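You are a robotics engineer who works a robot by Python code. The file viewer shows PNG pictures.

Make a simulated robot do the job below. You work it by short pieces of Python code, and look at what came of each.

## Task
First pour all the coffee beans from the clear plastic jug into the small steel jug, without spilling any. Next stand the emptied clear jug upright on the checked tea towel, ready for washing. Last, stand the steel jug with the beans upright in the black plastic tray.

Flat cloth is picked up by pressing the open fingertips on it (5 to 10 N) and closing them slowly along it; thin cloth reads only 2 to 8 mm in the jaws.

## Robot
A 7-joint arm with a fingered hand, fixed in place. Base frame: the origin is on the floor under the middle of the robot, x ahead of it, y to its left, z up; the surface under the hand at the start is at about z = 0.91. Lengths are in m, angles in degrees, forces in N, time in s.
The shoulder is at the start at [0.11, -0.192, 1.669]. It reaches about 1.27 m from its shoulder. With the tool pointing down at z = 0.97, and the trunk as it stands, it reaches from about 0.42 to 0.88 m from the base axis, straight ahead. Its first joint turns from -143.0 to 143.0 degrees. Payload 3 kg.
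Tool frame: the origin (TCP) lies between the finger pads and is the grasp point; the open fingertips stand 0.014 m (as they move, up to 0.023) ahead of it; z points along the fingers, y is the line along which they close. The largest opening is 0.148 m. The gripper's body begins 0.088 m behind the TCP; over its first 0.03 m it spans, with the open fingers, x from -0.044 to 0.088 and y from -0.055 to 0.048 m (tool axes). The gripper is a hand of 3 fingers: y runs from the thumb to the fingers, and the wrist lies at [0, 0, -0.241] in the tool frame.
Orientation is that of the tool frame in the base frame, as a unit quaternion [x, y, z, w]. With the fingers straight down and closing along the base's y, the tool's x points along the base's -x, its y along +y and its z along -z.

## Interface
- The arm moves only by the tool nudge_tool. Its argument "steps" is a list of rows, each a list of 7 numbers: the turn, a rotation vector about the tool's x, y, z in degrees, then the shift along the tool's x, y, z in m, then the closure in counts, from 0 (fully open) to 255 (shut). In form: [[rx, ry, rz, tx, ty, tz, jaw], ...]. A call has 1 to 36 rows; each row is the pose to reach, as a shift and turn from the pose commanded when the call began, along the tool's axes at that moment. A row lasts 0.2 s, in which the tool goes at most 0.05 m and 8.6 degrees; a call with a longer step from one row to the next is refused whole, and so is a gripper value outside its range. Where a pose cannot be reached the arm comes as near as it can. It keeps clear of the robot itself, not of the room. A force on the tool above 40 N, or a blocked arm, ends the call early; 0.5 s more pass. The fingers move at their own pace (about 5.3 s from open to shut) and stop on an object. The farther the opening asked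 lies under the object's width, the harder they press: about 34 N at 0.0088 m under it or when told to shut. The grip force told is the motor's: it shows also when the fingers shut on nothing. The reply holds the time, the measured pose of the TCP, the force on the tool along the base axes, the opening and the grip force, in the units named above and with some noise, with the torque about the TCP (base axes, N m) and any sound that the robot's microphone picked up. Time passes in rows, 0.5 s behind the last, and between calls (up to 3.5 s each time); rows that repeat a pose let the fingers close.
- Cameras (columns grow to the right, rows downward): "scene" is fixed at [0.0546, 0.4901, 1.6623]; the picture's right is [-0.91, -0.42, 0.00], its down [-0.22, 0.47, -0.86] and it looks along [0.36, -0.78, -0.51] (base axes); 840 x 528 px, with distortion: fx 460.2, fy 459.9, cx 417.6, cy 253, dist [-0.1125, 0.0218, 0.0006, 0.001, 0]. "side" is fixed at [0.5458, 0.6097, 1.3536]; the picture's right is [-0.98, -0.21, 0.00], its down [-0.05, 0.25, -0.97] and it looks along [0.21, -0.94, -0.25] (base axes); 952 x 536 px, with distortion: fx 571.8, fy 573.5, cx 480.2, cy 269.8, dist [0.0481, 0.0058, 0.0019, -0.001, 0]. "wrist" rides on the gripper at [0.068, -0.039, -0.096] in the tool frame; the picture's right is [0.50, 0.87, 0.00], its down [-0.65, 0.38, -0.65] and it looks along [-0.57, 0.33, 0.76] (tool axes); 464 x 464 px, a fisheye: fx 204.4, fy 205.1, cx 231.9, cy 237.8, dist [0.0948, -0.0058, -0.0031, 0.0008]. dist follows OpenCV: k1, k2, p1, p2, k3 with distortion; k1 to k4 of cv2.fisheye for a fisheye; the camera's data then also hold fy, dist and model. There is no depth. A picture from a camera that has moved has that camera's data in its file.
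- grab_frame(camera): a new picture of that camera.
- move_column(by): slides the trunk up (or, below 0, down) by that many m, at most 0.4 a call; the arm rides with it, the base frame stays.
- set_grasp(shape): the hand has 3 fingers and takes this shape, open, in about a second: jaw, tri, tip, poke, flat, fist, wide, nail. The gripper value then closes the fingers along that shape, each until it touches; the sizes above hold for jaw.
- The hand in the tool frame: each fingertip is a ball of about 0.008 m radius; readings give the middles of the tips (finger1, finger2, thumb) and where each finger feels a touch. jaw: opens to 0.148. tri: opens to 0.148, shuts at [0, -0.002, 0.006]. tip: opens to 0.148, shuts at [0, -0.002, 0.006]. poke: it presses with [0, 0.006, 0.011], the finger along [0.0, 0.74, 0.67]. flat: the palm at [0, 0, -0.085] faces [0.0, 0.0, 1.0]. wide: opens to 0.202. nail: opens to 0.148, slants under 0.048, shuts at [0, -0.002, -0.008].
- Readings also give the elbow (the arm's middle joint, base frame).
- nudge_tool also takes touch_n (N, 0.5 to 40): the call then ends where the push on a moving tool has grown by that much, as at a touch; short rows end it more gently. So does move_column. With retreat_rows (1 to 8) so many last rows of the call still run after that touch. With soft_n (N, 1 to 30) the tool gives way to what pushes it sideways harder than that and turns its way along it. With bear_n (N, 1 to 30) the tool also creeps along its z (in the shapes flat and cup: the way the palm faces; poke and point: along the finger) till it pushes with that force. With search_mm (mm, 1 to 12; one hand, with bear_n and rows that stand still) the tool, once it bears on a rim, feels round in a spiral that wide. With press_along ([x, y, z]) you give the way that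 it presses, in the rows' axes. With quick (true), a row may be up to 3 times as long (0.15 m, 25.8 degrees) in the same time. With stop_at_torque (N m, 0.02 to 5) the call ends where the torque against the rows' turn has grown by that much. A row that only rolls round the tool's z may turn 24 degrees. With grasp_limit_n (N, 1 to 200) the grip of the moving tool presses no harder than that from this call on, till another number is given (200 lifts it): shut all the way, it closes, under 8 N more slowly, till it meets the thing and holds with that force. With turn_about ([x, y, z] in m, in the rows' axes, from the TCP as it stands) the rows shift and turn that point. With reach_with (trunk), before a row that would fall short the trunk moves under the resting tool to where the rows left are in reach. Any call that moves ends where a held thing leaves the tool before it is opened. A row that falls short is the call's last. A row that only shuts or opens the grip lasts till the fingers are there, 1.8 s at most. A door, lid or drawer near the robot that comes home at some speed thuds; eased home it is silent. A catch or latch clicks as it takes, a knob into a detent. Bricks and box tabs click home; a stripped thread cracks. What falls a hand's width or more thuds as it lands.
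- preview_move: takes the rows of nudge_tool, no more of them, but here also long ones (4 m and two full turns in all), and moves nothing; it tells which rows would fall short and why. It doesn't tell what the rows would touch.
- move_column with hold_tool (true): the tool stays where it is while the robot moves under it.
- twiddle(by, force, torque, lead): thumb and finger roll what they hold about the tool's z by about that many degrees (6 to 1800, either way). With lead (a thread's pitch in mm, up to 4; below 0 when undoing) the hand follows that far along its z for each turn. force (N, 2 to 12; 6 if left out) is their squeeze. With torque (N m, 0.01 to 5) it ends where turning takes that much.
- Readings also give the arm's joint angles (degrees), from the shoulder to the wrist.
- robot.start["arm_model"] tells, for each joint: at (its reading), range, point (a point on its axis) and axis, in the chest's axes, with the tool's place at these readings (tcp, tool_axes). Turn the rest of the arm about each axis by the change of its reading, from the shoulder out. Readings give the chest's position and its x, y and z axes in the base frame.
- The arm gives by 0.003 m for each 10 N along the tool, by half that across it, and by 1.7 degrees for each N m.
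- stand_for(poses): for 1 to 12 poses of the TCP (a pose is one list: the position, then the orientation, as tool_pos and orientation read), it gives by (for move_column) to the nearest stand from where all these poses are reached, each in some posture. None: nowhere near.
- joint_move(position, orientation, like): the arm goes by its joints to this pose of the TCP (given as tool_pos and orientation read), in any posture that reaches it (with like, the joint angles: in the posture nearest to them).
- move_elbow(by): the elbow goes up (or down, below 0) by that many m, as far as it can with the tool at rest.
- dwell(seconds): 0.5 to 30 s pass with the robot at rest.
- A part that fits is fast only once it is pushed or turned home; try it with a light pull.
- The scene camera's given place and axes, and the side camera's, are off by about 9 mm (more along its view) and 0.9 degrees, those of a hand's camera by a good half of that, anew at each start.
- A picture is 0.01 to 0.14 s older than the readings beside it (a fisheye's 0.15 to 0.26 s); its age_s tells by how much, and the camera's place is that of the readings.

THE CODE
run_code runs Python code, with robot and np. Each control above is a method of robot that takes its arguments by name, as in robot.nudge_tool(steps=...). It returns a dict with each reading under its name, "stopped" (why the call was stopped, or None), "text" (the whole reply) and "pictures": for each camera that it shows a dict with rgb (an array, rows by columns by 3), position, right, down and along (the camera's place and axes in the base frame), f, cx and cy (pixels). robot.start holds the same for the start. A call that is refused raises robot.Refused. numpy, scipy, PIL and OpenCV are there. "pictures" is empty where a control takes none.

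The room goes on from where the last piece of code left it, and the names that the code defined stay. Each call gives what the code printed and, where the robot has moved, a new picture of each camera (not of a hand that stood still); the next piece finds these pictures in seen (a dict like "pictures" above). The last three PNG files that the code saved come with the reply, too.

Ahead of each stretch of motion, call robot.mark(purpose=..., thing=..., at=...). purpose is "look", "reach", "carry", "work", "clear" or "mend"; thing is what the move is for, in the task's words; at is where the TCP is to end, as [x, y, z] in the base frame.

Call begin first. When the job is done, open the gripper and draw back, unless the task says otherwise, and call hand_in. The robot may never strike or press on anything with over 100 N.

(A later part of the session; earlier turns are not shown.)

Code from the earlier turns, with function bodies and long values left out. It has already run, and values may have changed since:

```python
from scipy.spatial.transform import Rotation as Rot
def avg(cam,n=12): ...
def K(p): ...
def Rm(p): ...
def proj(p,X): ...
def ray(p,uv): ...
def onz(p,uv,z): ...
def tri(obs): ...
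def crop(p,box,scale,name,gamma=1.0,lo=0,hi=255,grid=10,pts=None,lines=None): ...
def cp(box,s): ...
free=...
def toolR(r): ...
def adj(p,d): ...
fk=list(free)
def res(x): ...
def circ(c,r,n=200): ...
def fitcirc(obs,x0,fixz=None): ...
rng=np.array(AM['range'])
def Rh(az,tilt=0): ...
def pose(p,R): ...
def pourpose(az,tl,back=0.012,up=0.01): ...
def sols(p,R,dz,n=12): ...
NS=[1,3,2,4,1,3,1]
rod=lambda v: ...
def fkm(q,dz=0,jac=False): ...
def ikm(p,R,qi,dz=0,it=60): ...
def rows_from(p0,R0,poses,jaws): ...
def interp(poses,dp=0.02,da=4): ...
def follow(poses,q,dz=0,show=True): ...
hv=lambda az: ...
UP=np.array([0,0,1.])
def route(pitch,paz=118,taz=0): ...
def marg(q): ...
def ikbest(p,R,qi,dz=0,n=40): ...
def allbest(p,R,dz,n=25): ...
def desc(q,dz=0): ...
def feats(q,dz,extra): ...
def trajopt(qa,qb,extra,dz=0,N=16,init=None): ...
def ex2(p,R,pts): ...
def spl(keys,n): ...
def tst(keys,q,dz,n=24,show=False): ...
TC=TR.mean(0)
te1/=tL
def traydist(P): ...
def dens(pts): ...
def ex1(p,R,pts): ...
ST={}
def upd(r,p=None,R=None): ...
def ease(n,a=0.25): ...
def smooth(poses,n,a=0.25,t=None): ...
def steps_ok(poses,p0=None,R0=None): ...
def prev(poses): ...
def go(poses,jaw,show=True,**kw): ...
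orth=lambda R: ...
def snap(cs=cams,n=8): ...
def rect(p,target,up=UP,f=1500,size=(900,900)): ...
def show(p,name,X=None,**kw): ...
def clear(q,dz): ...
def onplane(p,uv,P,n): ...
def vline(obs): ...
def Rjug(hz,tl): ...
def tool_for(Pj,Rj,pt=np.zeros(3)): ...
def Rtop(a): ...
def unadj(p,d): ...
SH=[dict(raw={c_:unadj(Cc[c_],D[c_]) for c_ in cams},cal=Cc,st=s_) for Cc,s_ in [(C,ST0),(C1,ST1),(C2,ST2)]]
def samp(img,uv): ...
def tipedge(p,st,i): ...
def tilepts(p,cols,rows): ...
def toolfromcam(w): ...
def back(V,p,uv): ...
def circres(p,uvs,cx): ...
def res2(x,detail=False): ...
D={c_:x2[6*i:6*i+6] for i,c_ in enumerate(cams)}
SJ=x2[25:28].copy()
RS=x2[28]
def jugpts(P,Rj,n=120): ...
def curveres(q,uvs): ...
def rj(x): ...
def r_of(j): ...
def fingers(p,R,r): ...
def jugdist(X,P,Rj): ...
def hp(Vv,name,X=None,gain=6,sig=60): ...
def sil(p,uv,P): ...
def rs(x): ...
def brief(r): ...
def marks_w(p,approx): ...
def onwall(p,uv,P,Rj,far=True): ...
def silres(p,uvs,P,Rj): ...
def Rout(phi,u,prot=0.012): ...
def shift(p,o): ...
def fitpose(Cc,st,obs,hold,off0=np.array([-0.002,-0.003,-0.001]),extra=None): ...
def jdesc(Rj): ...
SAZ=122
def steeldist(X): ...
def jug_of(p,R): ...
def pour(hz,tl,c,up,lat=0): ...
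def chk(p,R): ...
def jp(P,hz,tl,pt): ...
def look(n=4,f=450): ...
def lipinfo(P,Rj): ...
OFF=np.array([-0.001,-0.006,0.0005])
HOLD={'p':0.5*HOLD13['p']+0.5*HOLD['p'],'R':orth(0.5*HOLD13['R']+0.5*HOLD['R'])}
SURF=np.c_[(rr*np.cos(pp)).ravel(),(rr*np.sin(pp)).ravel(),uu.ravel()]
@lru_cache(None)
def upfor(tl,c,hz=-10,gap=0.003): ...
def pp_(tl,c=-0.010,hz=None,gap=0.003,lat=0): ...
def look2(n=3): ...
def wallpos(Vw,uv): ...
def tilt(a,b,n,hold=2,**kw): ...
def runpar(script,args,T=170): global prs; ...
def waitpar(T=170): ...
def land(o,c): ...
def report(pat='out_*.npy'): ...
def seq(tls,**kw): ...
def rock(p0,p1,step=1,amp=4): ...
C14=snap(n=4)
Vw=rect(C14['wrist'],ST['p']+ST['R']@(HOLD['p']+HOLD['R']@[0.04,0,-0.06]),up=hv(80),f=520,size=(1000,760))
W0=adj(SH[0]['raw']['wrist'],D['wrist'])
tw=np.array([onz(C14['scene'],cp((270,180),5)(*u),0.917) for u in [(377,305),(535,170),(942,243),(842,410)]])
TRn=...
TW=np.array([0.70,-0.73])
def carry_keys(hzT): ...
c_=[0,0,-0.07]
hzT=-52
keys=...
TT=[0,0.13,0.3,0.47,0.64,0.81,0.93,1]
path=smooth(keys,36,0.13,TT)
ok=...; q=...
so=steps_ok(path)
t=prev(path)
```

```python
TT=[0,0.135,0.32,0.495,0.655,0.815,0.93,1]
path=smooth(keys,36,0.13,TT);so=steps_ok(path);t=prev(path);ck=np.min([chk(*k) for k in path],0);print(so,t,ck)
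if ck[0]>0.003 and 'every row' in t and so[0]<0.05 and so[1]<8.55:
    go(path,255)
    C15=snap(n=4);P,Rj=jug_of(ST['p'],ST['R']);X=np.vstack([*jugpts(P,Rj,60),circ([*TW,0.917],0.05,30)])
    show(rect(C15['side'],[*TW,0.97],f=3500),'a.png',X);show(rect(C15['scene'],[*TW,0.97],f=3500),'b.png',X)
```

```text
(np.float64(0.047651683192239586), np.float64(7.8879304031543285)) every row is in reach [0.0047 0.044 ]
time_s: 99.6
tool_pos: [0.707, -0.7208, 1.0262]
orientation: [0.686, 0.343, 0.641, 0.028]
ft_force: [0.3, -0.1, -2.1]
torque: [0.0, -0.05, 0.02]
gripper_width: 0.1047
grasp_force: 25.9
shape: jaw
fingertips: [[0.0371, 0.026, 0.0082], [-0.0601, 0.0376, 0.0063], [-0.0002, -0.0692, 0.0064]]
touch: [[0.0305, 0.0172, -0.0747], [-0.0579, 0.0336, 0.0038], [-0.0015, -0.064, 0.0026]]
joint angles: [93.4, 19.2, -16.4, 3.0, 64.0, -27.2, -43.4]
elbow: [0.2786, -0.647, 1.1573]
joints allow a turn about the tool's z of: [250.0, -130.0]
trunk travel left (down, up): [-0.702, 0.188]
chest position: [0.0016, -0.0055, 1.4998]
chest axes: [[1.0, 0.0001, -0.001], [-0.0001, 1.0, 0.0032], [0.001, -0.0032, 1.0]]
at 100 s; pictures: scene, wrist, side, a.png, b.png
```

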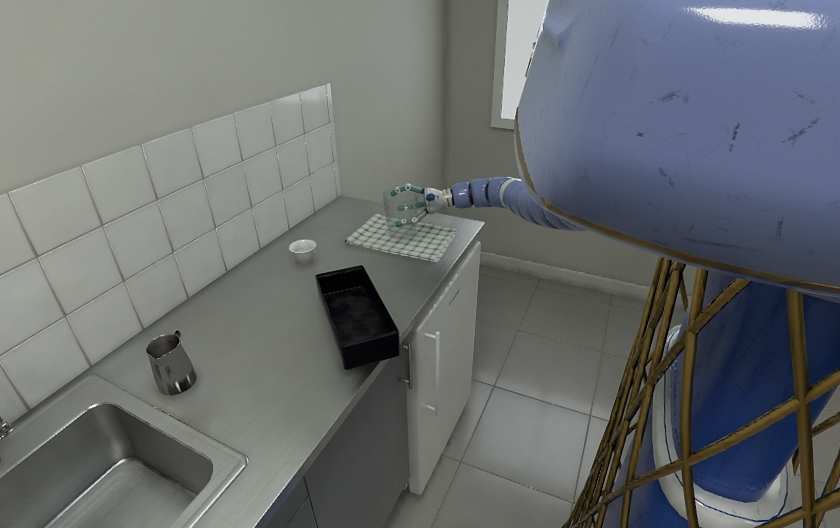

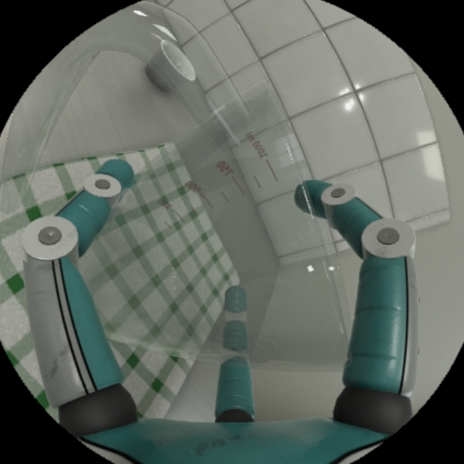

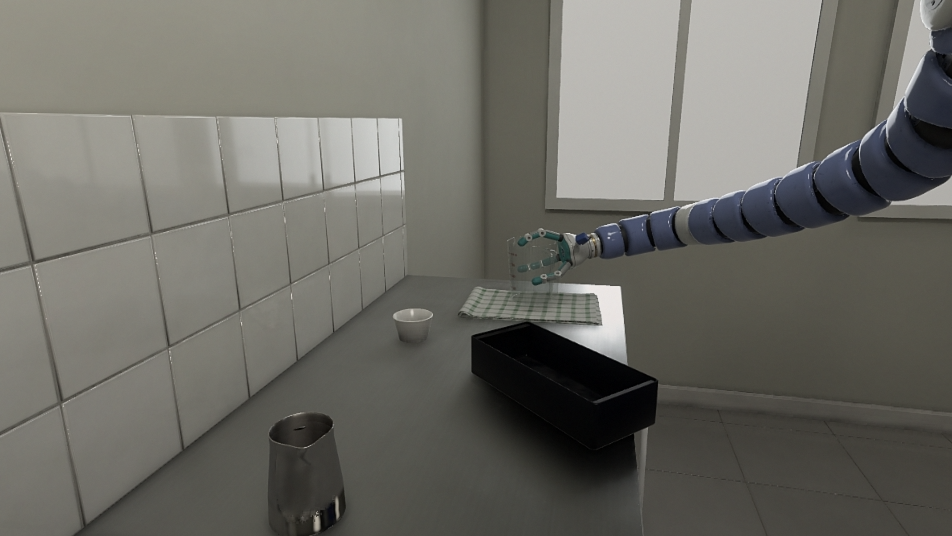

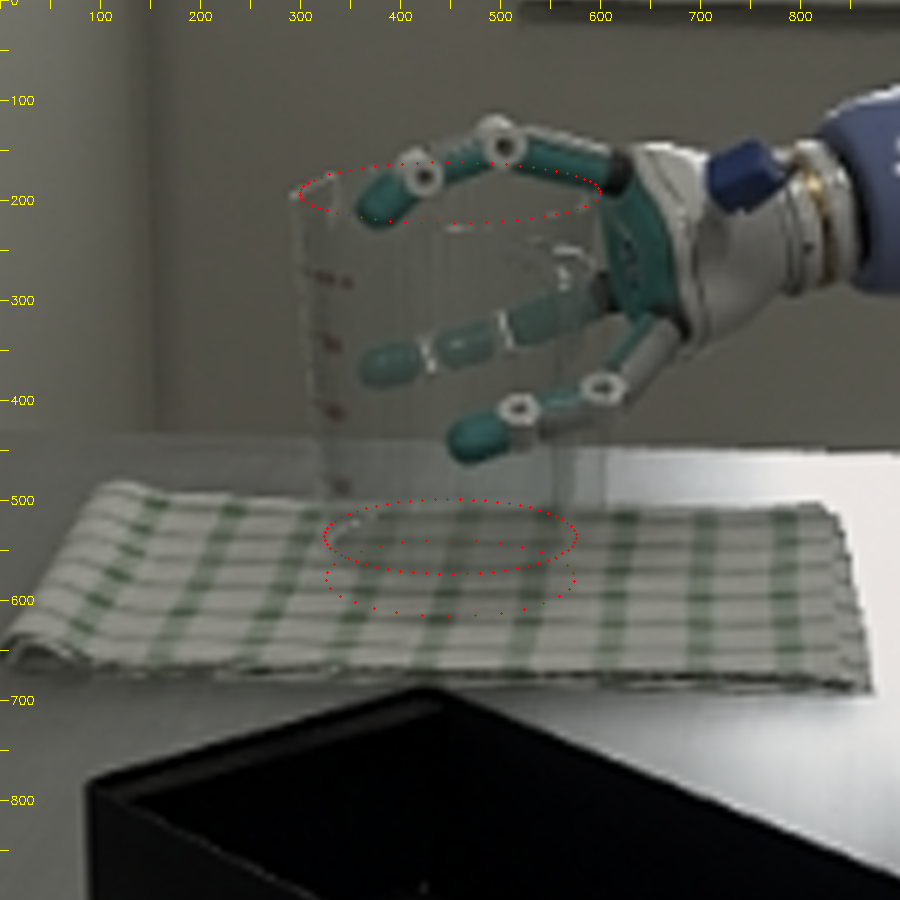

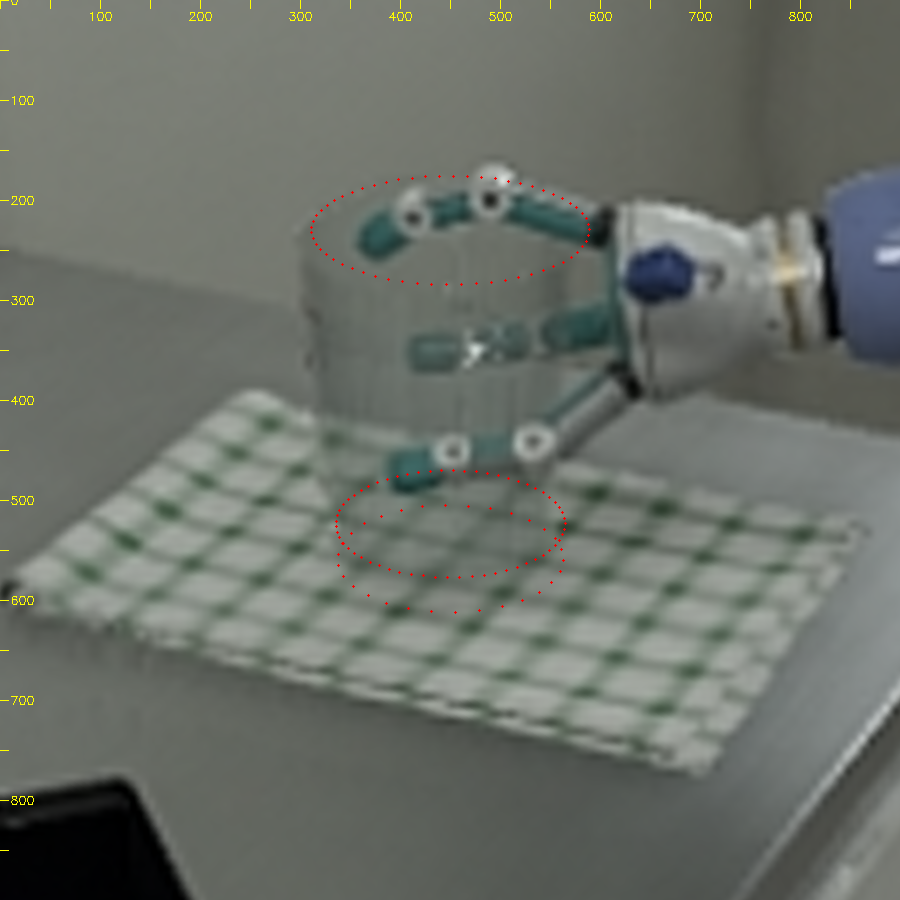

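```python
p0,R0=ST['p'].copy(),ST['R'].copy()
path=[(p0-UP*0.0018*(k+1),R0) for k in range(13)]
r=go(path,255,touch_n=2.0)
print(r['stopped'])
```

```text
time_s: 102.3
tool_pos: [0.7081, -0.7219, 1.0097]
orientation: [0.686, 0.342, 0.641, 0.029]
ft_force: [-0.5, -0.3, -0.1]
torque: [-0.06, -0.06, 0.02]
gripper_width: 0.1047
grasp_force: 26.0
shape: jaw
fingertips: [[0.0371, 0.026, 0.0082], [-0.0601, 0.0376, 0.0063], [-0.0002, -0.0692, 0.0064]]
touch: [[0.0314, 0.0184, -0.0742], [-0.0573, 0.0326, 0.0042], [-0.0021, -0.0637, 0.0039]]
joint angles: [89.7, 19.2, -14.1, 2.8, 66.4, -27.3, -45.4]
elbow: [0.2797, -0.6472, 1.1489]
joints allow a turn about the tool's z of: [240.0, -130.0]
trunk travel left (down, up): [-0.703, 0.187]
chest position: [0.0015, -0.0054, 1.4997]
chest axes: [[1.0, 0.0001, -0.0009], [-0.0001, 1.0, 0.0031], [0.0009, -0.0031, 1.0]]
stopped in row 11: the force on the tool changed by as much as was asked; the commanded pose now lies on the row's line, as far along as the tool got
stopped in row 11: the force on the tool changed by as much as was asked; the commanded pose now lies on the row's line, as far along as the tool got
at 102 s; pictures: scene, wrist, side
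```

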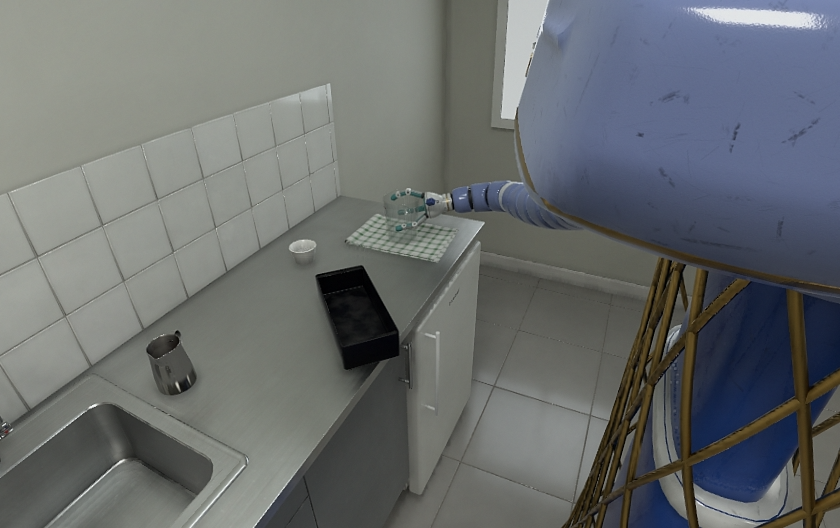

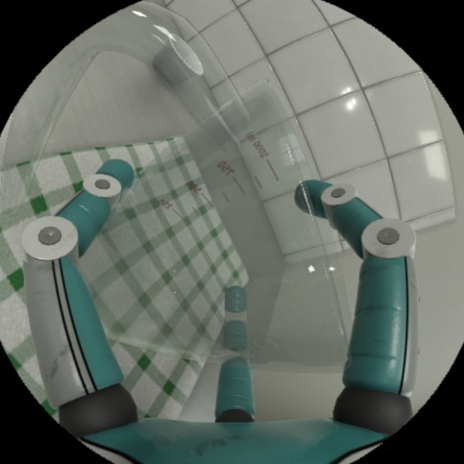

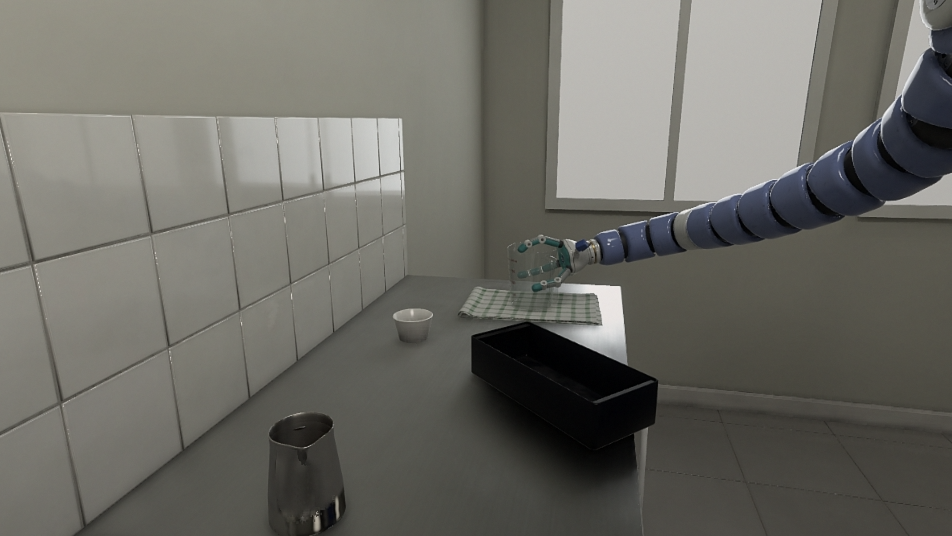

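```python
ST['p']=np.array([p0[0],p0[1],1.0097]);ST['R']=R0
PJ,RJ=jug_of(ST['p'],ST['R']);PJ=PJ-OFF
AT=np.degrees(np.arctan2(R0[1,2],R0[0,2]))
robot.mark(purpose='clear',thing='clear plastic jug',at=[float(v) for v in ST['p']-0.08*hv(AT)+0.02*UP])
r=go([(ST['p'],R0)],0)
C16=snap(n=3)
crop(C16['wrist'],(0,0,464,464),2,'a.png',1,20,170,pts=proj(C16['wrist'],np.vstack(jugpts(PJ,RJ))),grid=0)
show(rect(C16['side'],[*TW,0.97],f=3500),'b.png',np.vstack(jugpts(PJ+OFF,RJ,60)))
for dz in [0.07,0.1]:
  for s_ in [0,0.03,0.05]:
    o=[]
    for z in [0.997,1.05,1.09]:
        q,e=ikbest(np.array([*(TC+s_*te1),z]),Rtop(75),np.array([24,6,-31,28,-71,-37,-32.]),dz);o.append((round(e,3),round(marg(q),2)))
    print(dz,s_,o,np.round(q))
```

```text
time_s: 103.7
tool_pos: [0.7074, -0.7218, 1.0114]
orientation: [0.687, 0.344, 0.64, 0.026]
ft_force: [-0.1, 0.0, 0.1]
mean force: [0.07, 0.11, 0.14]
torque: [-0.05, -0.01, -0.01]
gripper_width: 0.1473
grasp_force: 0.1
shape: jaw
fingertips: [[0.0725, 0.0415, 0.0052], [-0.0713, 0.0403, 0.0063], [-0.0001, -0.0827, 0.0067]]
joint angles: [89.5, 19.3, -13.9, 2.7, 66.6, -27.3, -45.5]
elbow: [0.2819, -0.6489, 1.1506]
joints allow a turn about the tool's z of: [240.0, -130.0]
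trunk travel left (down, up): [-0.703, 0.187]
chest position: [0.0015, -0.0054, 1.4998]
chest axes: [[1.0, 0.0, -0.0009], [0.0, 1.0, 0.0031], [0.0009, -0.0031, 1.0]]
0.07 0 [(0.0, 0.05), (0.0, 0.01), (0.0, 0.0)] [ 18.   6. -33.  30. -79. -39. -35.]
0.07 0.03 [(0.0, 0.06), (0.0, 0.01), (0.0, 0.0)] [ 24.   6. -33.  28. -76. -39. -34.]
0.07 0.05 [(0.0, 0.06), (0.0, 0.01), (0.0, 0.0)] [ 28.   7. -33.  27. -74. -39. -32.]
0.1 0 [(0.0, 0.08), (0.0, 0.03), (0.0, 0.0)] [ 19.   5. -31.  30. -72. -39. -32.]
0.1 0.03 [(0.0, 0.08), (0.0, 0.04), (0.0, 0.0)] [ 24.   6. -30.  28. -69. -39. -31.]
0.1 0.05 [(0.0, 0.09), (0.0, 0.04), (0.0, 0.0)] [ 27.   6. -30.  27. -67. -39. -30.]
at 104 s; pictures: scene, wrist, side, a.png, b.png
```

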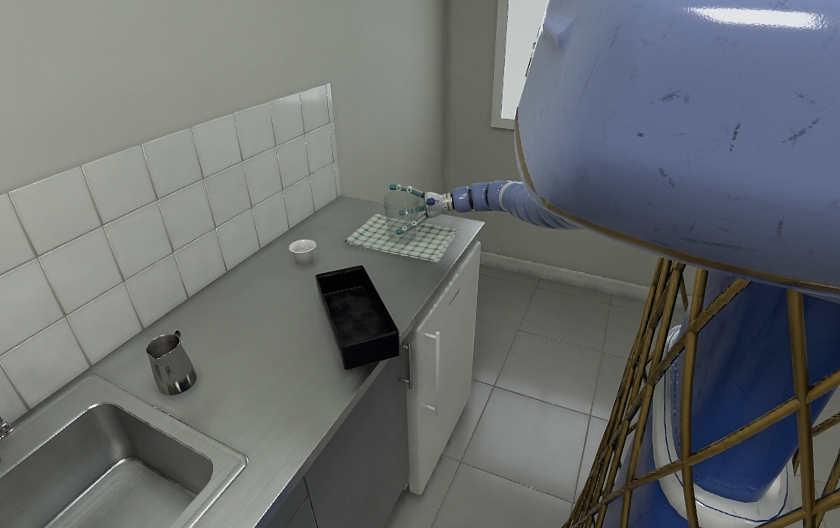

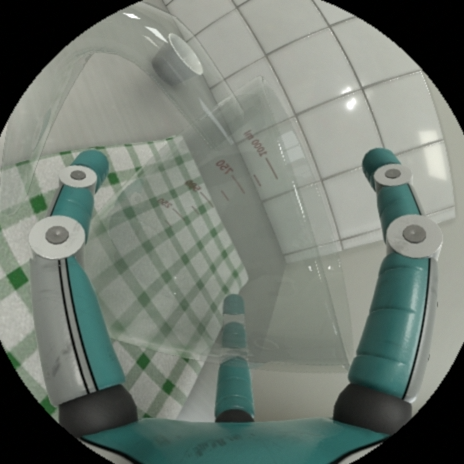

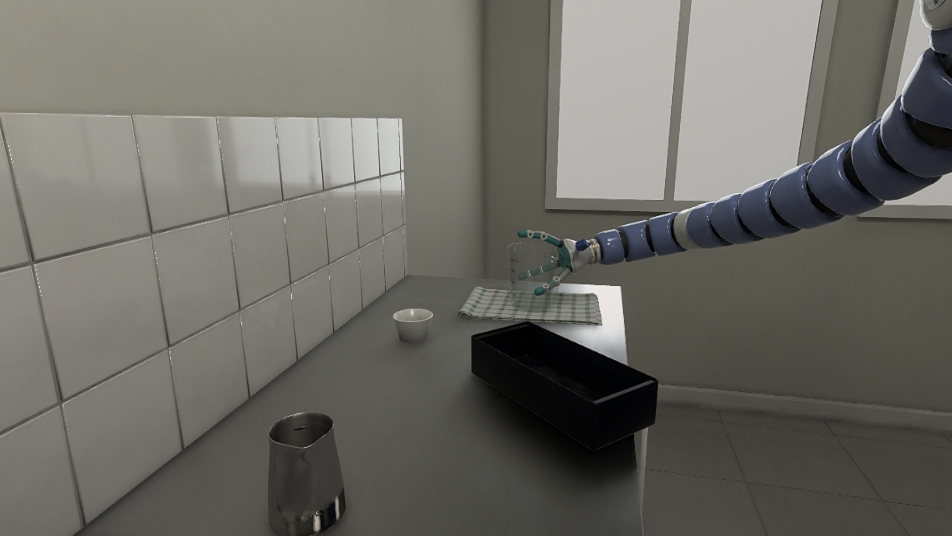

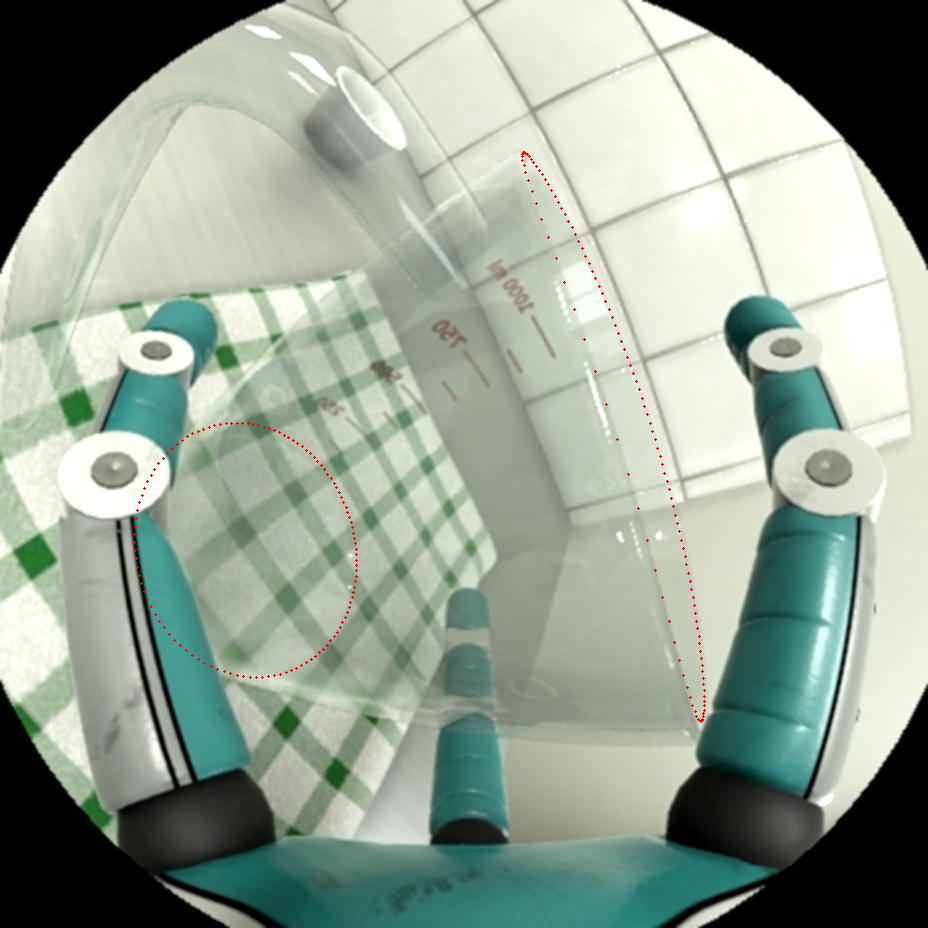

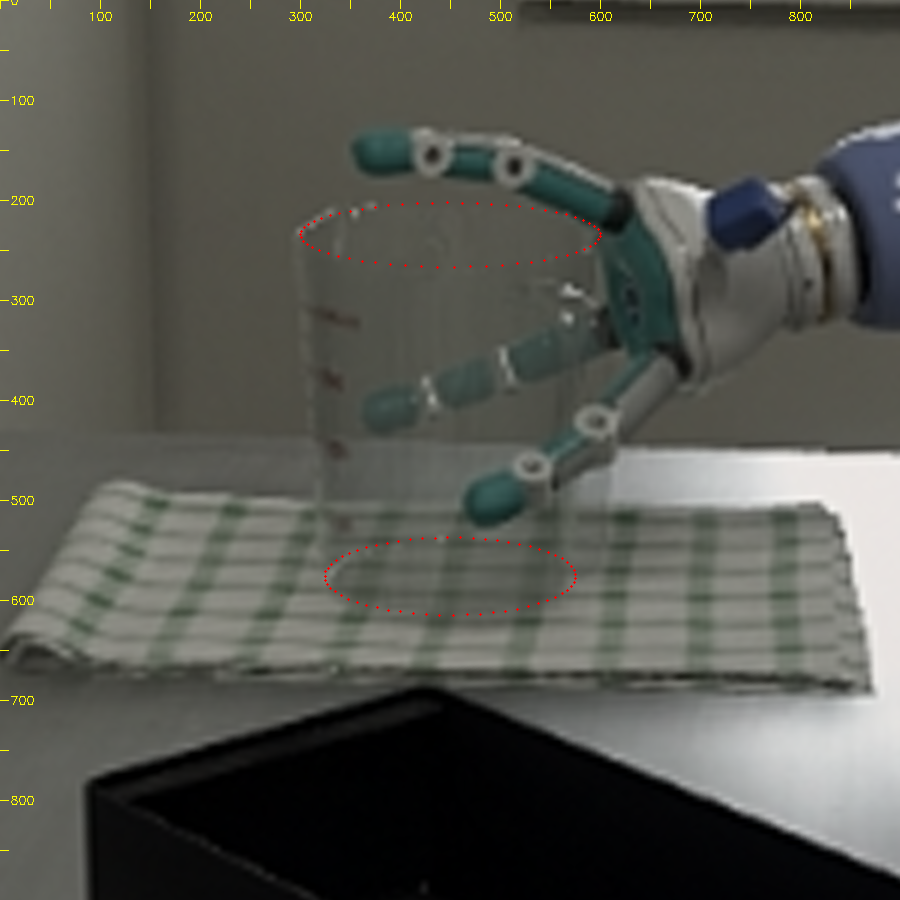

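```python
import inspect
S=snap()
for c in S: show(S[c],c+'.png')
print(list(S.keys()))
```

```text
['scene', 'side', 'wrist']
at 104 s; pictures: scene.png, side.png, wrist.png
```

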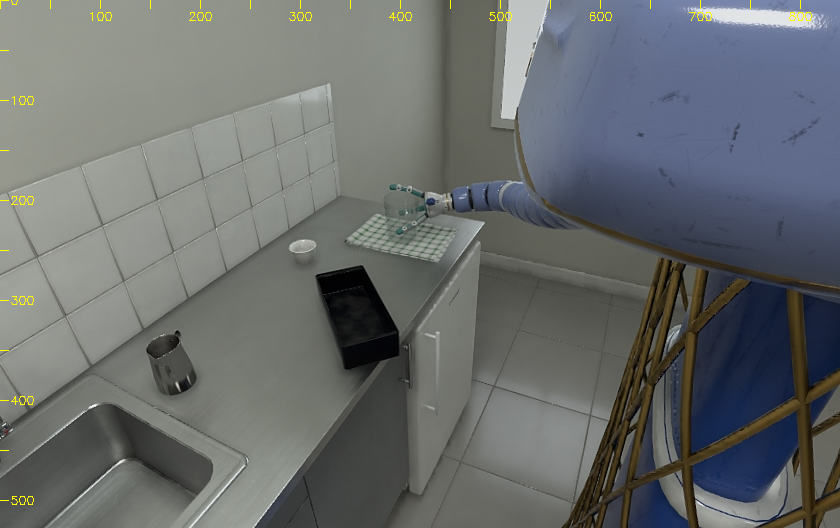

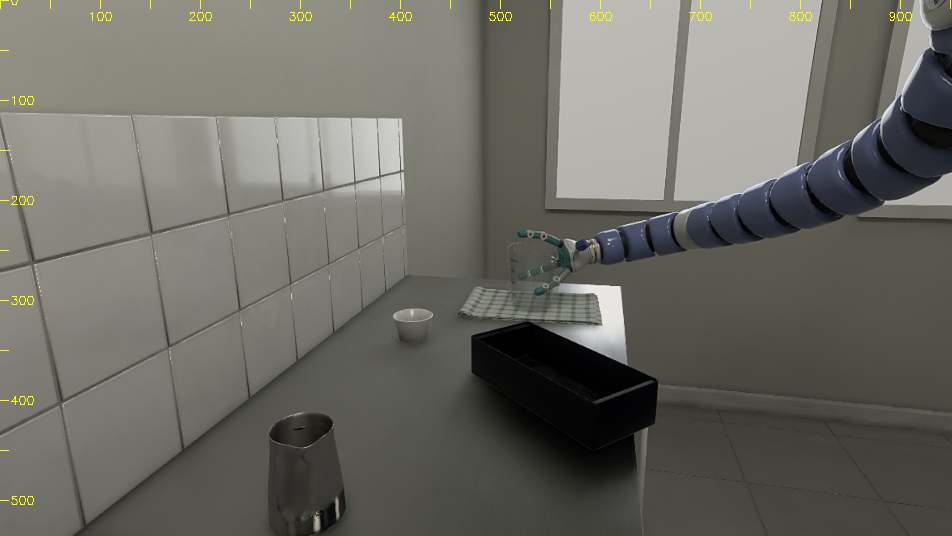

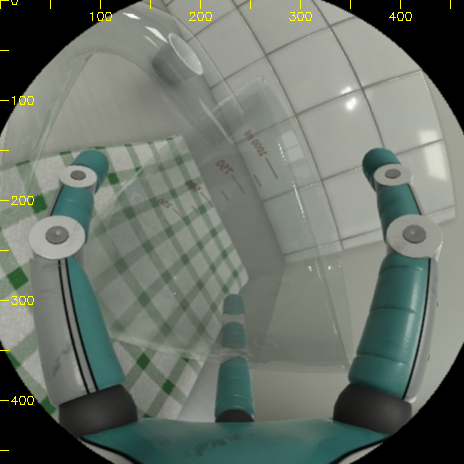

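```python
p0=ST['p'].copy();R0=ST['R'].copy()
for j in [0,8,14]:
  for slope in [0,0.14,0.3]:
    print('closure',j,'slope',slope)
    for s in np.arange(0,0.13,0.015):
        p=ST['mp']-s*hv(AT)+slope*s*UP
        print('  ',round(s,3),[jugdist(f,PJ,RJ) for f in fingers(p,ST['mR'],r_of(j))])
print(rng)
```

```text
closure 0 slope 0
   0.0 [(0.0052, 0.0544), (0.0077, 0.1004), (0.0076, 0.0114)]
   0.015 [(0.0115, 0.0564), (0.0103, 0.1098), (0.0105, 0.0081)]
   0.03 [(0.018, 0.0577), (0.0139, 0.1193), (0.0141, 0.0055)]
   0.045 [(0.0219, 0.0578), (0.0201, 0.1289), (0.0202, 0.0065)]
   0.06 [(0.024, 0.0584), (0.0284, 0.1359), (0.0285, 0.0175)]
   0.075 [(0.0247, 0.0619), (0.0382, 0.1401), (0.0384, 0.0312)]
   0.09 [(0.025, 0.0683), (0.0493, 0.1454), (0.0494, 0.0456)]
   0.105 [(0.03, 0.0768), (0.0612, 0.1519), (0.0612, 0.0602)]
   0.12 [(0.0394, 0.087), (0.0737, 0.1595), (0.0737, 0.0747)]
closure 0 slope 0.14
   0.0 [(0.0052, 0.0544), (0.0077, 0.1004), (0.0076, 0.0114)]
   0.015 [(0.0135, 0.0577), (0.0102, 0.1092), (0.0103, 0.0081)]
   0.03 [(0.0218, 0.0603), (0.0136, 0.1181), (0.0138, 0.0055)]
   0.045 [(0.0281, 0.0618), (0.0197, 0.127), (0.0198, 0.0065)]
   0.06 [(0.0323, 0.0638), (0.0278, 0.132), (0.028, 0.0175)]
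   0.075 [(0.0352, 0.0684), (0.0376, 0.1353), (0.0377, 0.0312)]
   0.09 [(0.0375, 0.0756), (0.0485, 0.1399), (0.0486, 0.0456)]
   0.105 [(0.0432, 0.0846), (0.0603, 0.1458), (0.0604, 0.0602)]
   0.12 [(0.0523, 0.0952), (0.0727, 0.153), (0.0727, 0.0747)]
closure 0 slope 0.3
   0.0 [(0.0052, 0.0544), (0.0077, 0.1004), (0.0076, 0.0114)]
   0.015 [(0.0158, 0.0591), (0.01, 0.1086), (0.0102, 0.0081)]
   0.03 [(0.026, 0.0634), (0.0133, 0.1169), (0.0135, 0.0055)]
   0.045 [(0.0352, 0.0668), (0.0192, 0.1251), (0.0194, 0.0065)]
   0.06 [(0.0418, 0.0705), (0.0273, 0.128), (0.0274, 0.0175)]
   0.075 [(0.0472, 0.0768), (0.0369, 0.1305), (0.037, 0.0312)]
   0.09 [(0.0518, 0.0853), (0.0476, 0.1347), (0.0478, 0.0456)]
   0.105 [(0.0591, 0.0954), (0.0593, 0.1404), (0.0594, 0.0602)]
   0.12 [(0.0689, 0.1068), (0.0715, 0.1474), (0.0716, 0.0747)]
closure 8 slope 0
   0.0 [(0.0052, 0.0544), (0.0063, 0.1004), (0.0063, 0.0126)]
   0.015 [(0.0115, 0.0561), (0.0083, 0.1098), (0.0084, 0.0092)]
   0.03 [(0.018, 0.057), (0.0119, 0.1193), (0.012, 0.0073)]
   0.045 [(0.0214, 0.0566), (0.0182, 0.1289), (0.0183, 0.0082)]
   0.06 [(0.023, 0.0571), (0.0266, 0.1338), (0.0267, 0.0184)]
   0.075 [(0.0228, 0.0608), (0.0366, 0.1378), (0.0367, 0.0317)]
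   0.09 [(0.0228, 0.0673), (0.0478, 0.1431), (0.0479, 0.0459)]
   0.105 [(0.0283, 0.076), (0.0598, 0.1497), (0.0598, 0.0605)]
   0.12 [(0.0382, 0.0863), (0.0724, 0.1574), (0.0724, 0.075)]
closure 8 slope 0.14
   0.0 [(0.0052, 0.0544), (0.0063, 0.1004), (0.0063, 0.0126)]
   0.015 [(0.0135, 0.0573), (0.0082, 0.1092), (0.0083, 0.0092)]
   0.03 [(0.0218, 0.0596), (0.0116, 0.1181), (0.0117, 0.0073)]
   0.045 [(0.0277, 0.0605), (0.0178, 0.127), (0.0179, 0.0082)]
   0.06 [(0.0313, 0.0623), (0.0261, 0.1299), (0.0262, 0.0184)]
   0.075 [(0.0333, 0.067), (0.036, 0.133), (0.0361, 0.0317)]
   0.09 [(0.0353, 0.0743), (0.047, 0.1377), (0.0471, 0.0459)]
   0.105 [(0.0413, 0.0835), (0.0589, 0.1437), (0.059, 0.0605)]
   0.12 [(0.0507, 0.0942), (0.0714, 0.151), (0.0714, 0.075)]
closure 8 slope 0.3
   0.0 [(0.0052, 0.0544), (0.0063, 0.1004), (0.0063, 0.0126)]
   0.015 [(0.0158, 0.0588), (0.008, 0.1086), (0.0082, 0.0092)]
   0.03 [(0.026, 0.0627), (0.0113, 0.1169), (0.0115, 0.0073)]
   0.045 [(0.0348, 0.0653), (0.0173, 0.1244), (0.0175, 0.0082)]
   0.06 [(0.0409, 0.0689), (0.0255, 0.1258), (0.0256, 0.0184)]
   0.075 [(0.0453, 0.0752), (0.0353, 0.1283), (0.0354, 0.0317)]
   0.09 [(0.0496, 0.0838), (0.0462, 0.1325), (0.0462, 0.0459)]
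   0.105 [(0.057, 0.0941), (0.0579, 0.1383), (0.0579, 0.0605)]
   0.12 [(0.067, 0.1056), (0.0702, 0.1455), (0.0703, 0.075)]
closure 14 slope 0
   0.0 [(0.0052, 0.0544), (0.0052, 0.1004), (0.0052, 0.0134)]
   0.015 [(0.0115, 0.0558), (0.0067, 0.1098), (0.0068, 0.0101)]
   0.03 [(0.018, 0.0563), (0.0103, 0.1193), (0.0105, 0.0087)]
   0.045 [(0.021, 0.0556), (0.0167, 0.1289), (0.0168, 0.0095)]
   0.06 [(0.0221, 0.0561), (0.0253, 0.1321), (0.0254, 0.0191)]
   0.075 [(0.0214, 0.0599), (0.0354, 0.1361), (0.0355, 0.0322)]
   0.09 [(0.0212, 0.0666), (0.0467, 0.1415), (0.0467, 0.0462)]
   0.105 [(0.0271, 0.0754), (0.0587, 0.1481), (0.0588, 0.0607)]
   0.12 [(0.0373, 0.0859), (0.0714, 0.1559), (0.0715, 0.0752)]
closure 14 slope 0.14
   0.0 [(0.0052, 0.0544), (0.0052, 0.1004), (0.0052, 0.0134)]
   0.015 [(0.0135, 0.057), (0.0066, 0.1092), (0.0067, 0.0101)]
   0.03 [(0.0218, 0.0589), (0.0101, 0.1181), (0.0102, 0.0087)]
   0.045 [(0.0273, 0.0594), (0.0164, 0.1262), (0.0165, 0.0095)]
   0.06 [(0.0305, 0.0612), (0.0248, 0.1281), (0.0249, 0.0191)]
   0.075 [(0.0318, 0.066), (0.0348, 0.1313), (0.0348, 0.0322)]
   0.09 [(0.0336, 0.0734), (0.0459, 0.136), (0.046, 0.0462)]
   0.105 [(0.0399, 0.0827), (0.0579, 0.1421), (0.0579, 0.0607)]
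   0.12 [(0.0495, 0.0935), (0.0704, 0.1495), (0.0705, 0.0752)]
closure 14 slope 0.3
   0.0 [(0.0052, 0.0544), (0.0052, 0.1004), (0.0052, 0.0134)]
   0.015 [(0.0158, 0.0585), (0.0065, 0.1086), (0.0066, 0.0101)]
   0.03 [(0.026, 0.0619), (0.0098, 0.1169), (0.0099, 0.0087)]
   0.045 [(0.0345, 0.0641), (0.0159, 0.1231), (0.016, 0.0095)]
   0.06 [(0.0401, 0.0677), (0.0242, 0.1241), (0.0243, 0.0191)]
   0.075 [(0.0438, 0.0741), (0.034, 0.1266), (0.0341, 0.0322)]
   0.09 [(0.0479, 0.0827), (0.045, 0.1309), (0.0451, 0.0462)]
   0.105 [(0.0555, 0.0931), (0.0569, 0.1368), (0.0569, 0.0607)]
   0.12 [(0.0656, 0.1047), (0.0693, 0.1441), (0.0693, 0.0752)]
[[-141.  141.]
 [ -24.   37.]
 [ -36.   36.]
 [ -17.   37.]
 [-164.  164.]
 [ -39.   39.]
 [-172.  172.]]
at 104 s; pictures: none, as the robot has not moved
```

```python
print(NS,SJ,OFF,SAZ,RS)
G=SJ-OFF
dz=ST['dz']
def emu(path,q,dz,pr=True,every=1):
    Q=[];E=[]
    for i,(p,R) in enumerate(path):
        q,e=ikm(p,R,q,dz);Q.append(q);E.append(e)
        if pr and i%every==0:print(i,np.round(p,3),np.round(q,0),round(e,4),round(marg(q),2),clear(q,dz))
    return np.array(Q),np.array(E)
from scipy.spatial.transform import Slerp
def sl(Ra,Rb,t): return Slerp([0,1],Rot.from_matrix([Ra,Rb]))(t).as_matrix()
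Rg=Rtop(61);pre=np.array([G[0],G[1],1.075])
keys=[(p0,R0),(p0-0.04*hv(AT)+0.012*UP,R0),(p0-0.08*hv(AT)+0.032*UP,R0),(p0-0.105*hv(AT)+0.10*UP,sl(R0,Rg,0.05)),
      (np.array([0.63,-0.64,1.19]),sl(R0,Rg,0.22)),(np.array([0.79,-0.28,1.17]),sl(R0,Rg,0.62)),(np.array([0.855,0.02,1.125]),sl(R0,Rg,0.95)),(pre,Rg)]
path=smooth(keys,36,a=0.15,t=[0,0.1,0.2,0.32,0.48,0.68,0.88,1])
print(steps_ok(path))
Q,E=emu(path,ST['q'],dz)
print(prev(path))
```

```text
[1, 3, 2, 4, 1, 3, 1] [0.8606 0.0778 1.019 ] [-0.001  -0.006   0.0005] 122 0.03439923050282009
(np.float64(0.07017781991253595), np.float64(5.689343409577827))
0 [ 0.708 -0.722  1.01 ] [ 87.  20. -12.   2.  69. -27. -47.] 0.0001 0.3 (0.353, 0.09)
1 [ 0.705 -0.723  1.011] [ 87.  20. -12.   2.  69. -27. -47.] 0.0001 0.3 (0.355, 0.091)
2 [ 0.699 -0.726  1.013] [ 88.  20. -13.   2.  68. -28. -47.] 0.0001 0.29 (0.36, 0.093)
3 [ 0.692 -0.729  1.016] [ 89.  20. -13.   3.  67. -28. -46.] 0.0002 0.28 (0.366, 0.095)
4 [ 0.682 -0.734  1.019] [ 91.  19. -13.   3.  67. -28. -45.] 0.0002 0.27 (0.374, 0.098)
5 [ 0.669 -0.739  1.023] [ 92.  19. -14.   4.  66. -29. -44.] 0.0 0.26 (0.384, 0.102)
6 [ 0.657 -0.744  1.027] [ 94.  19. -14.   4.  65. -29. -43.] 0.0 0.25 (0.394, 0.106)
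7 [ 0.645 -0.749  1.034] [ 95.  18. -14.   5.  64. -30. -41.] 0.0 0.23 (0.4, 0.113)
8 [ 0.634 -0.755  1.044] [ 97.  18. -14.   5.  63. -31. -39.] 0.0 0.22 (0.401, 0.124)
9 [ 0.626 -0.761  1.059] [ 98.  18. -15.   6.  62. -31. -37.] 0.0 0.2 (0.403, 0.142)
10 [ 0.62  -0.766  1.078] [ 99.  18. -16.   7.  60. -32. -33.] 0.0 0.19 (0.403, 0.165)
11 [ 0.615 -0.766  1.099] [100.  18. -17.   9.  57. -33. -28.] 0.0 0.16 (0.398, 0.19)
12 [ 0.611 -0.76   1.121] [101.  17. -18.  11.  54. -34. -23.] 0.0 0.13 (0.386, 0.217)
13 [ 0.609 -0.746  1.141] [101.  15. -19.  14.  50. -36. -17.] 0.0001 0.09 (0.366, 0.244)
14 [ 0.609 -0.724  1.16 ] [ 99.  14. -20.  17.  46. -38. -12.] 0.0001 0.04 (0.341, 0.269)
15 [ 0.614 -0.694  1.175] [ 88.  14. -15.  20.  53. -39.  -3.] 0.0002 0.0 (0.316, 0.273)
16 [ 0.624 -0.657  1.187] [ 75.  13.  -4.  23.  68. -38.   7.] 0.0 0.02 (0.307, 0.269)
17 [ 0.641 -0.611  1.193] [ 70.  13.  -3.  26.  67. -39.  14.] 0.0 0.0 (0.288, 0.255)
18 [ 0.665 -0.559  1.195] [ 61.  12.   1.  28.  69. -39.  22.] 0.0 0.0 (0.274, 0.245)
19 [ 0.692 -0.501  1.193] [ 52.  12.   4.  29.  69. -39.  30.] 0.0 0.0 (0.26, 0.235)
20 [ 0.721 -0.44   1.188] [ 42.  13.   8.  30.  69. -39.  39.] 0.0001 0.0 (0.246, 0.228)
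21 [ 0.751 -0.376  1.181] [ 31.  13.  13.  30.  69. -39.  46.] 0.0001 0.0 (0.232, 0.227)
22 [ 0.778 -0.312  1.174] [ 18.  14.  18.  29.  70. -39.  52.] 0.0001 0.0 (0.218, 0.236)
23 [ 0.8   -0.25   1.167] [  3.  15.  24.  28.  71. -39.  56.] 0.0 0.0 (0.208, 0.249)
24 [ 0.818 -0.19   1.16 ] [-13.  15.  31.  25.  71. -39.  57.] 0.0 0.0 (0.204, 0.265)
25 [ 0.832 -0.134  1.154] [-31.  16.  36.  21.  68. -39.  54.] 0.0026 0.0 (0.209, 0.282)
26 [ 0.841 -0.083  1.148] [-41.  17.  36.  18.  58. -39.  50.] 0.0167 0.0 (0.213, 0.287)
27 [ 0.848 -0.038  1.14 ] [-58.  22.  36.  12.  32. -39.  36.] 0.0073 0.0 (0.281, 0.335)
28 [0.853 0.    1.132] [-59.  23.  33.  10.  24. -39.  36.] 0.0001 0.0 (0.298, 0.347)
29 [0.856 0.03  1.121] [-55.  24.  28.  10.  18. -39.  38.] 0.0001 0.0 (0.303, 0.349)
30 [0.858 0.051 1.108] [-53.  25.  25.   9.  14. -38.  39.] 0.0 0.02 (0.309, 0.337)
31 [0.86  0.065 1.097] [-52.  25.  24.   8.  11. -38.  39.] 0.0 0.04 (0.314, 0.325)
32 [0.861 0.074 1.087] [-51.  26.  22.   8.  10. -37.  40.] 0.0 0.05 (0.317, 0.316)
33 [0.861 0.079 1.081] [-50.  26.  21.   7.   9. -36.  40.] 0.0 0.07 (0.32, 0.309)
34 [0.861 0.083 1.076] [-50.  26.  21.   7.   8. -36.  40.] 0.0002 0.07 (0.322, 0.305)
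35 [0.862 0.084 1.075] [-50.  26.  21.   7.   8. -36.  40.] 0.0 0.08 (0.323, 0.304)
would fall short: row 27, 28, 29, 30, 31 (row 27: joint 3, 6 at its end (1 is at the shoulder); short by 0.043 m and 4.0 degrees; another posture of the arm reaches the last pose; with reach_with the robot looks for a place from which the rows are in reach)
at 104 s; pictures: scene, wrist, side
```

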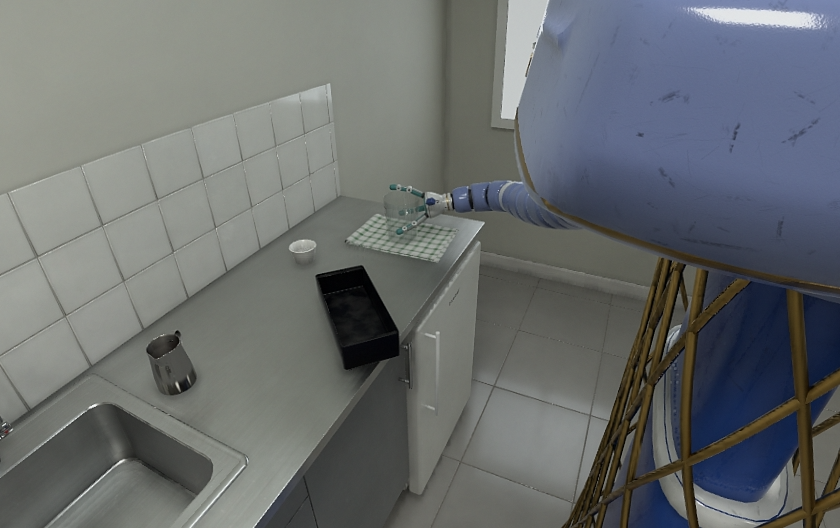

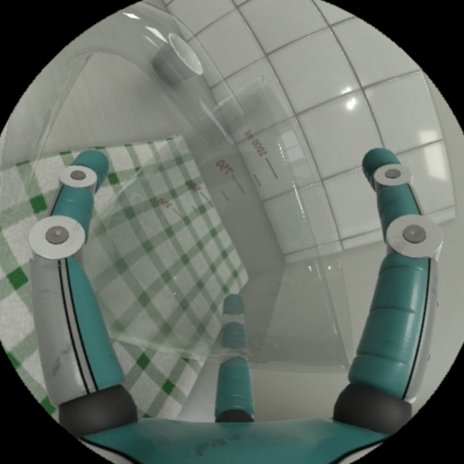

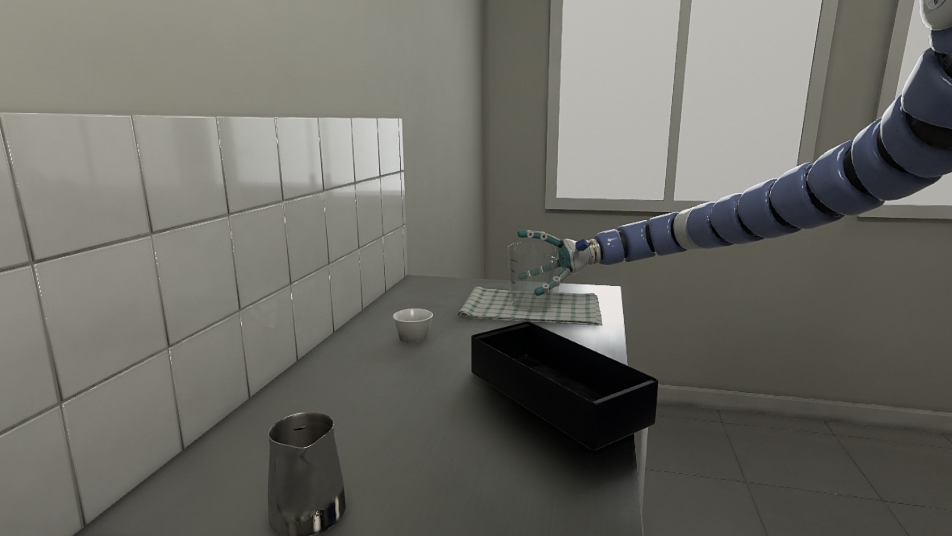

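```python
rs_=np.random.default_rng(0)
def sols(p,R,dz,n=60):
    out=[]
    for k in range(n):
        q,e=ikbest(p,R,rs_.uniform(rng[:,0],rng[:,1])*0.9,dz)
        if e<2e-3 and not any(np.abs(q-o).max()<8 for o in out):out.append(q)
    return sorted(out,key=lambda q:-marg(q))
for nm,p,R in [('pre',pre,Rg),('grasp',np.r_[G[:2],0.997],Rg),('overtray',np.r_[TC+0.03*te1,1.09],Rtop(75)),('tray',np.r_[TC+0.03*te1,1.0],Rtop(75))]:
    for d in [-0.083,0.0,0.1]:
        print(nm,d)
        for q in sols(p,R,d):print('    ',np.round(q),round(marg(q),2),clear(q,d))
```

```text
pre -0.083
     [-54.  30.  23.   1.  -1. -32.  37.] 0.19 (0.386, 0.304)
     [ 14.  30. -23.   1.   0. -32.  61.] 0.19 (0.35, 0.304)
     [ 140.  -24.  -15.  -11.   10.   39. -135.] 0.0 (0.277, 0.304)
pre 0.0
     [  9.  28. -20.   0.  -3. -29.  59.] 0.26 (0.404, 0.304)
     [-49.  28.  20.   0.   3. -29.  39.] 0.26 (0.418, 0.304)
     [ 136.  -24.  -17.   -7.   10.   34. -137.] 0.0 (0.352, 0.304)
pre 0.1
     [-34.  26.   9.  -0.   4. -26.  44.] 0.34 (0.418, 0.304)
     [ -7.  26.  -9.  -0.  -4. -26.  54.] 0.34 (0.418, 0.304)
grasp -0.083
     [-50.  29.  20.   0.   3. -29.  39.] 0.26 (0.347, 0.226)
     [  9.  28. -20.   0.  -3. -29.  60.] 0.25 (0.322, 0.226)
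     [ 136.  -24.  -17.   -7.   10.   34. -137.] 0.0 (0.274, 0.226)
grasp 0.0
     [ -1.  27. -13.  -0.  -4. -26.  56.] 0.32 (0.364, 0.226)
     [-39.  27.  13.  -0.   4. -27.  42.] 0.32 (0.376, 0.226)
     [ 141.  -24.  -13.   -4.    8.   30. -136.] 0.0 (0.335, 0.226)
grasp 0.1
overtray -0.083
overtray 0.0
overtray 0.1
     [ 25.   6. -31.  28. 110.  39. 149.] 0.01 (0.249, 0.319)
     [  -3.    6.   31.   28. -110.   39. -140.] 0.01 (0.249, 0.319)
     [ 24.   6. -30.  28. -69. -39. -31.] 0.0 (0.249, 0.319)
     [ -2.   6.  30.  28.  69. -39.  39.] 0.0 (0.249, 0.319)
tray -0.083
tray 0.0
     [ 24.   6. -31.  28. 108.  39. 148.] 0.0 (0.159, 0.229)
     [  -2.    6.   31.   28. -109.   39. -140.] 0.0 (0.159, 0.229)
     [ -2.   6.  31.  28.  71. -39.  40.] 0.0 (0.159, 0.229)
     [ 24.   6. -31.  28. -71. -39. -32.] 0.0 (0.159, 0.229)
tray 0.1
     [ 32.   3. -29.  25. 119.  35. 154.] 0.1 (0.159, 0.229)
     [ -10.    3.   29.   25. -119.   35. -146.] 0.1 (0.159, 0.229)
     [ 30.   4. -28.  26. -58. -36. -25.] 0.08 (0.159, 0.229)
     [ -8.   4.  27.  26.  57. -36.  33.] 0.08 (0.159, 0.229)
at 104 s; pictures: none, as the robot has not moved
```

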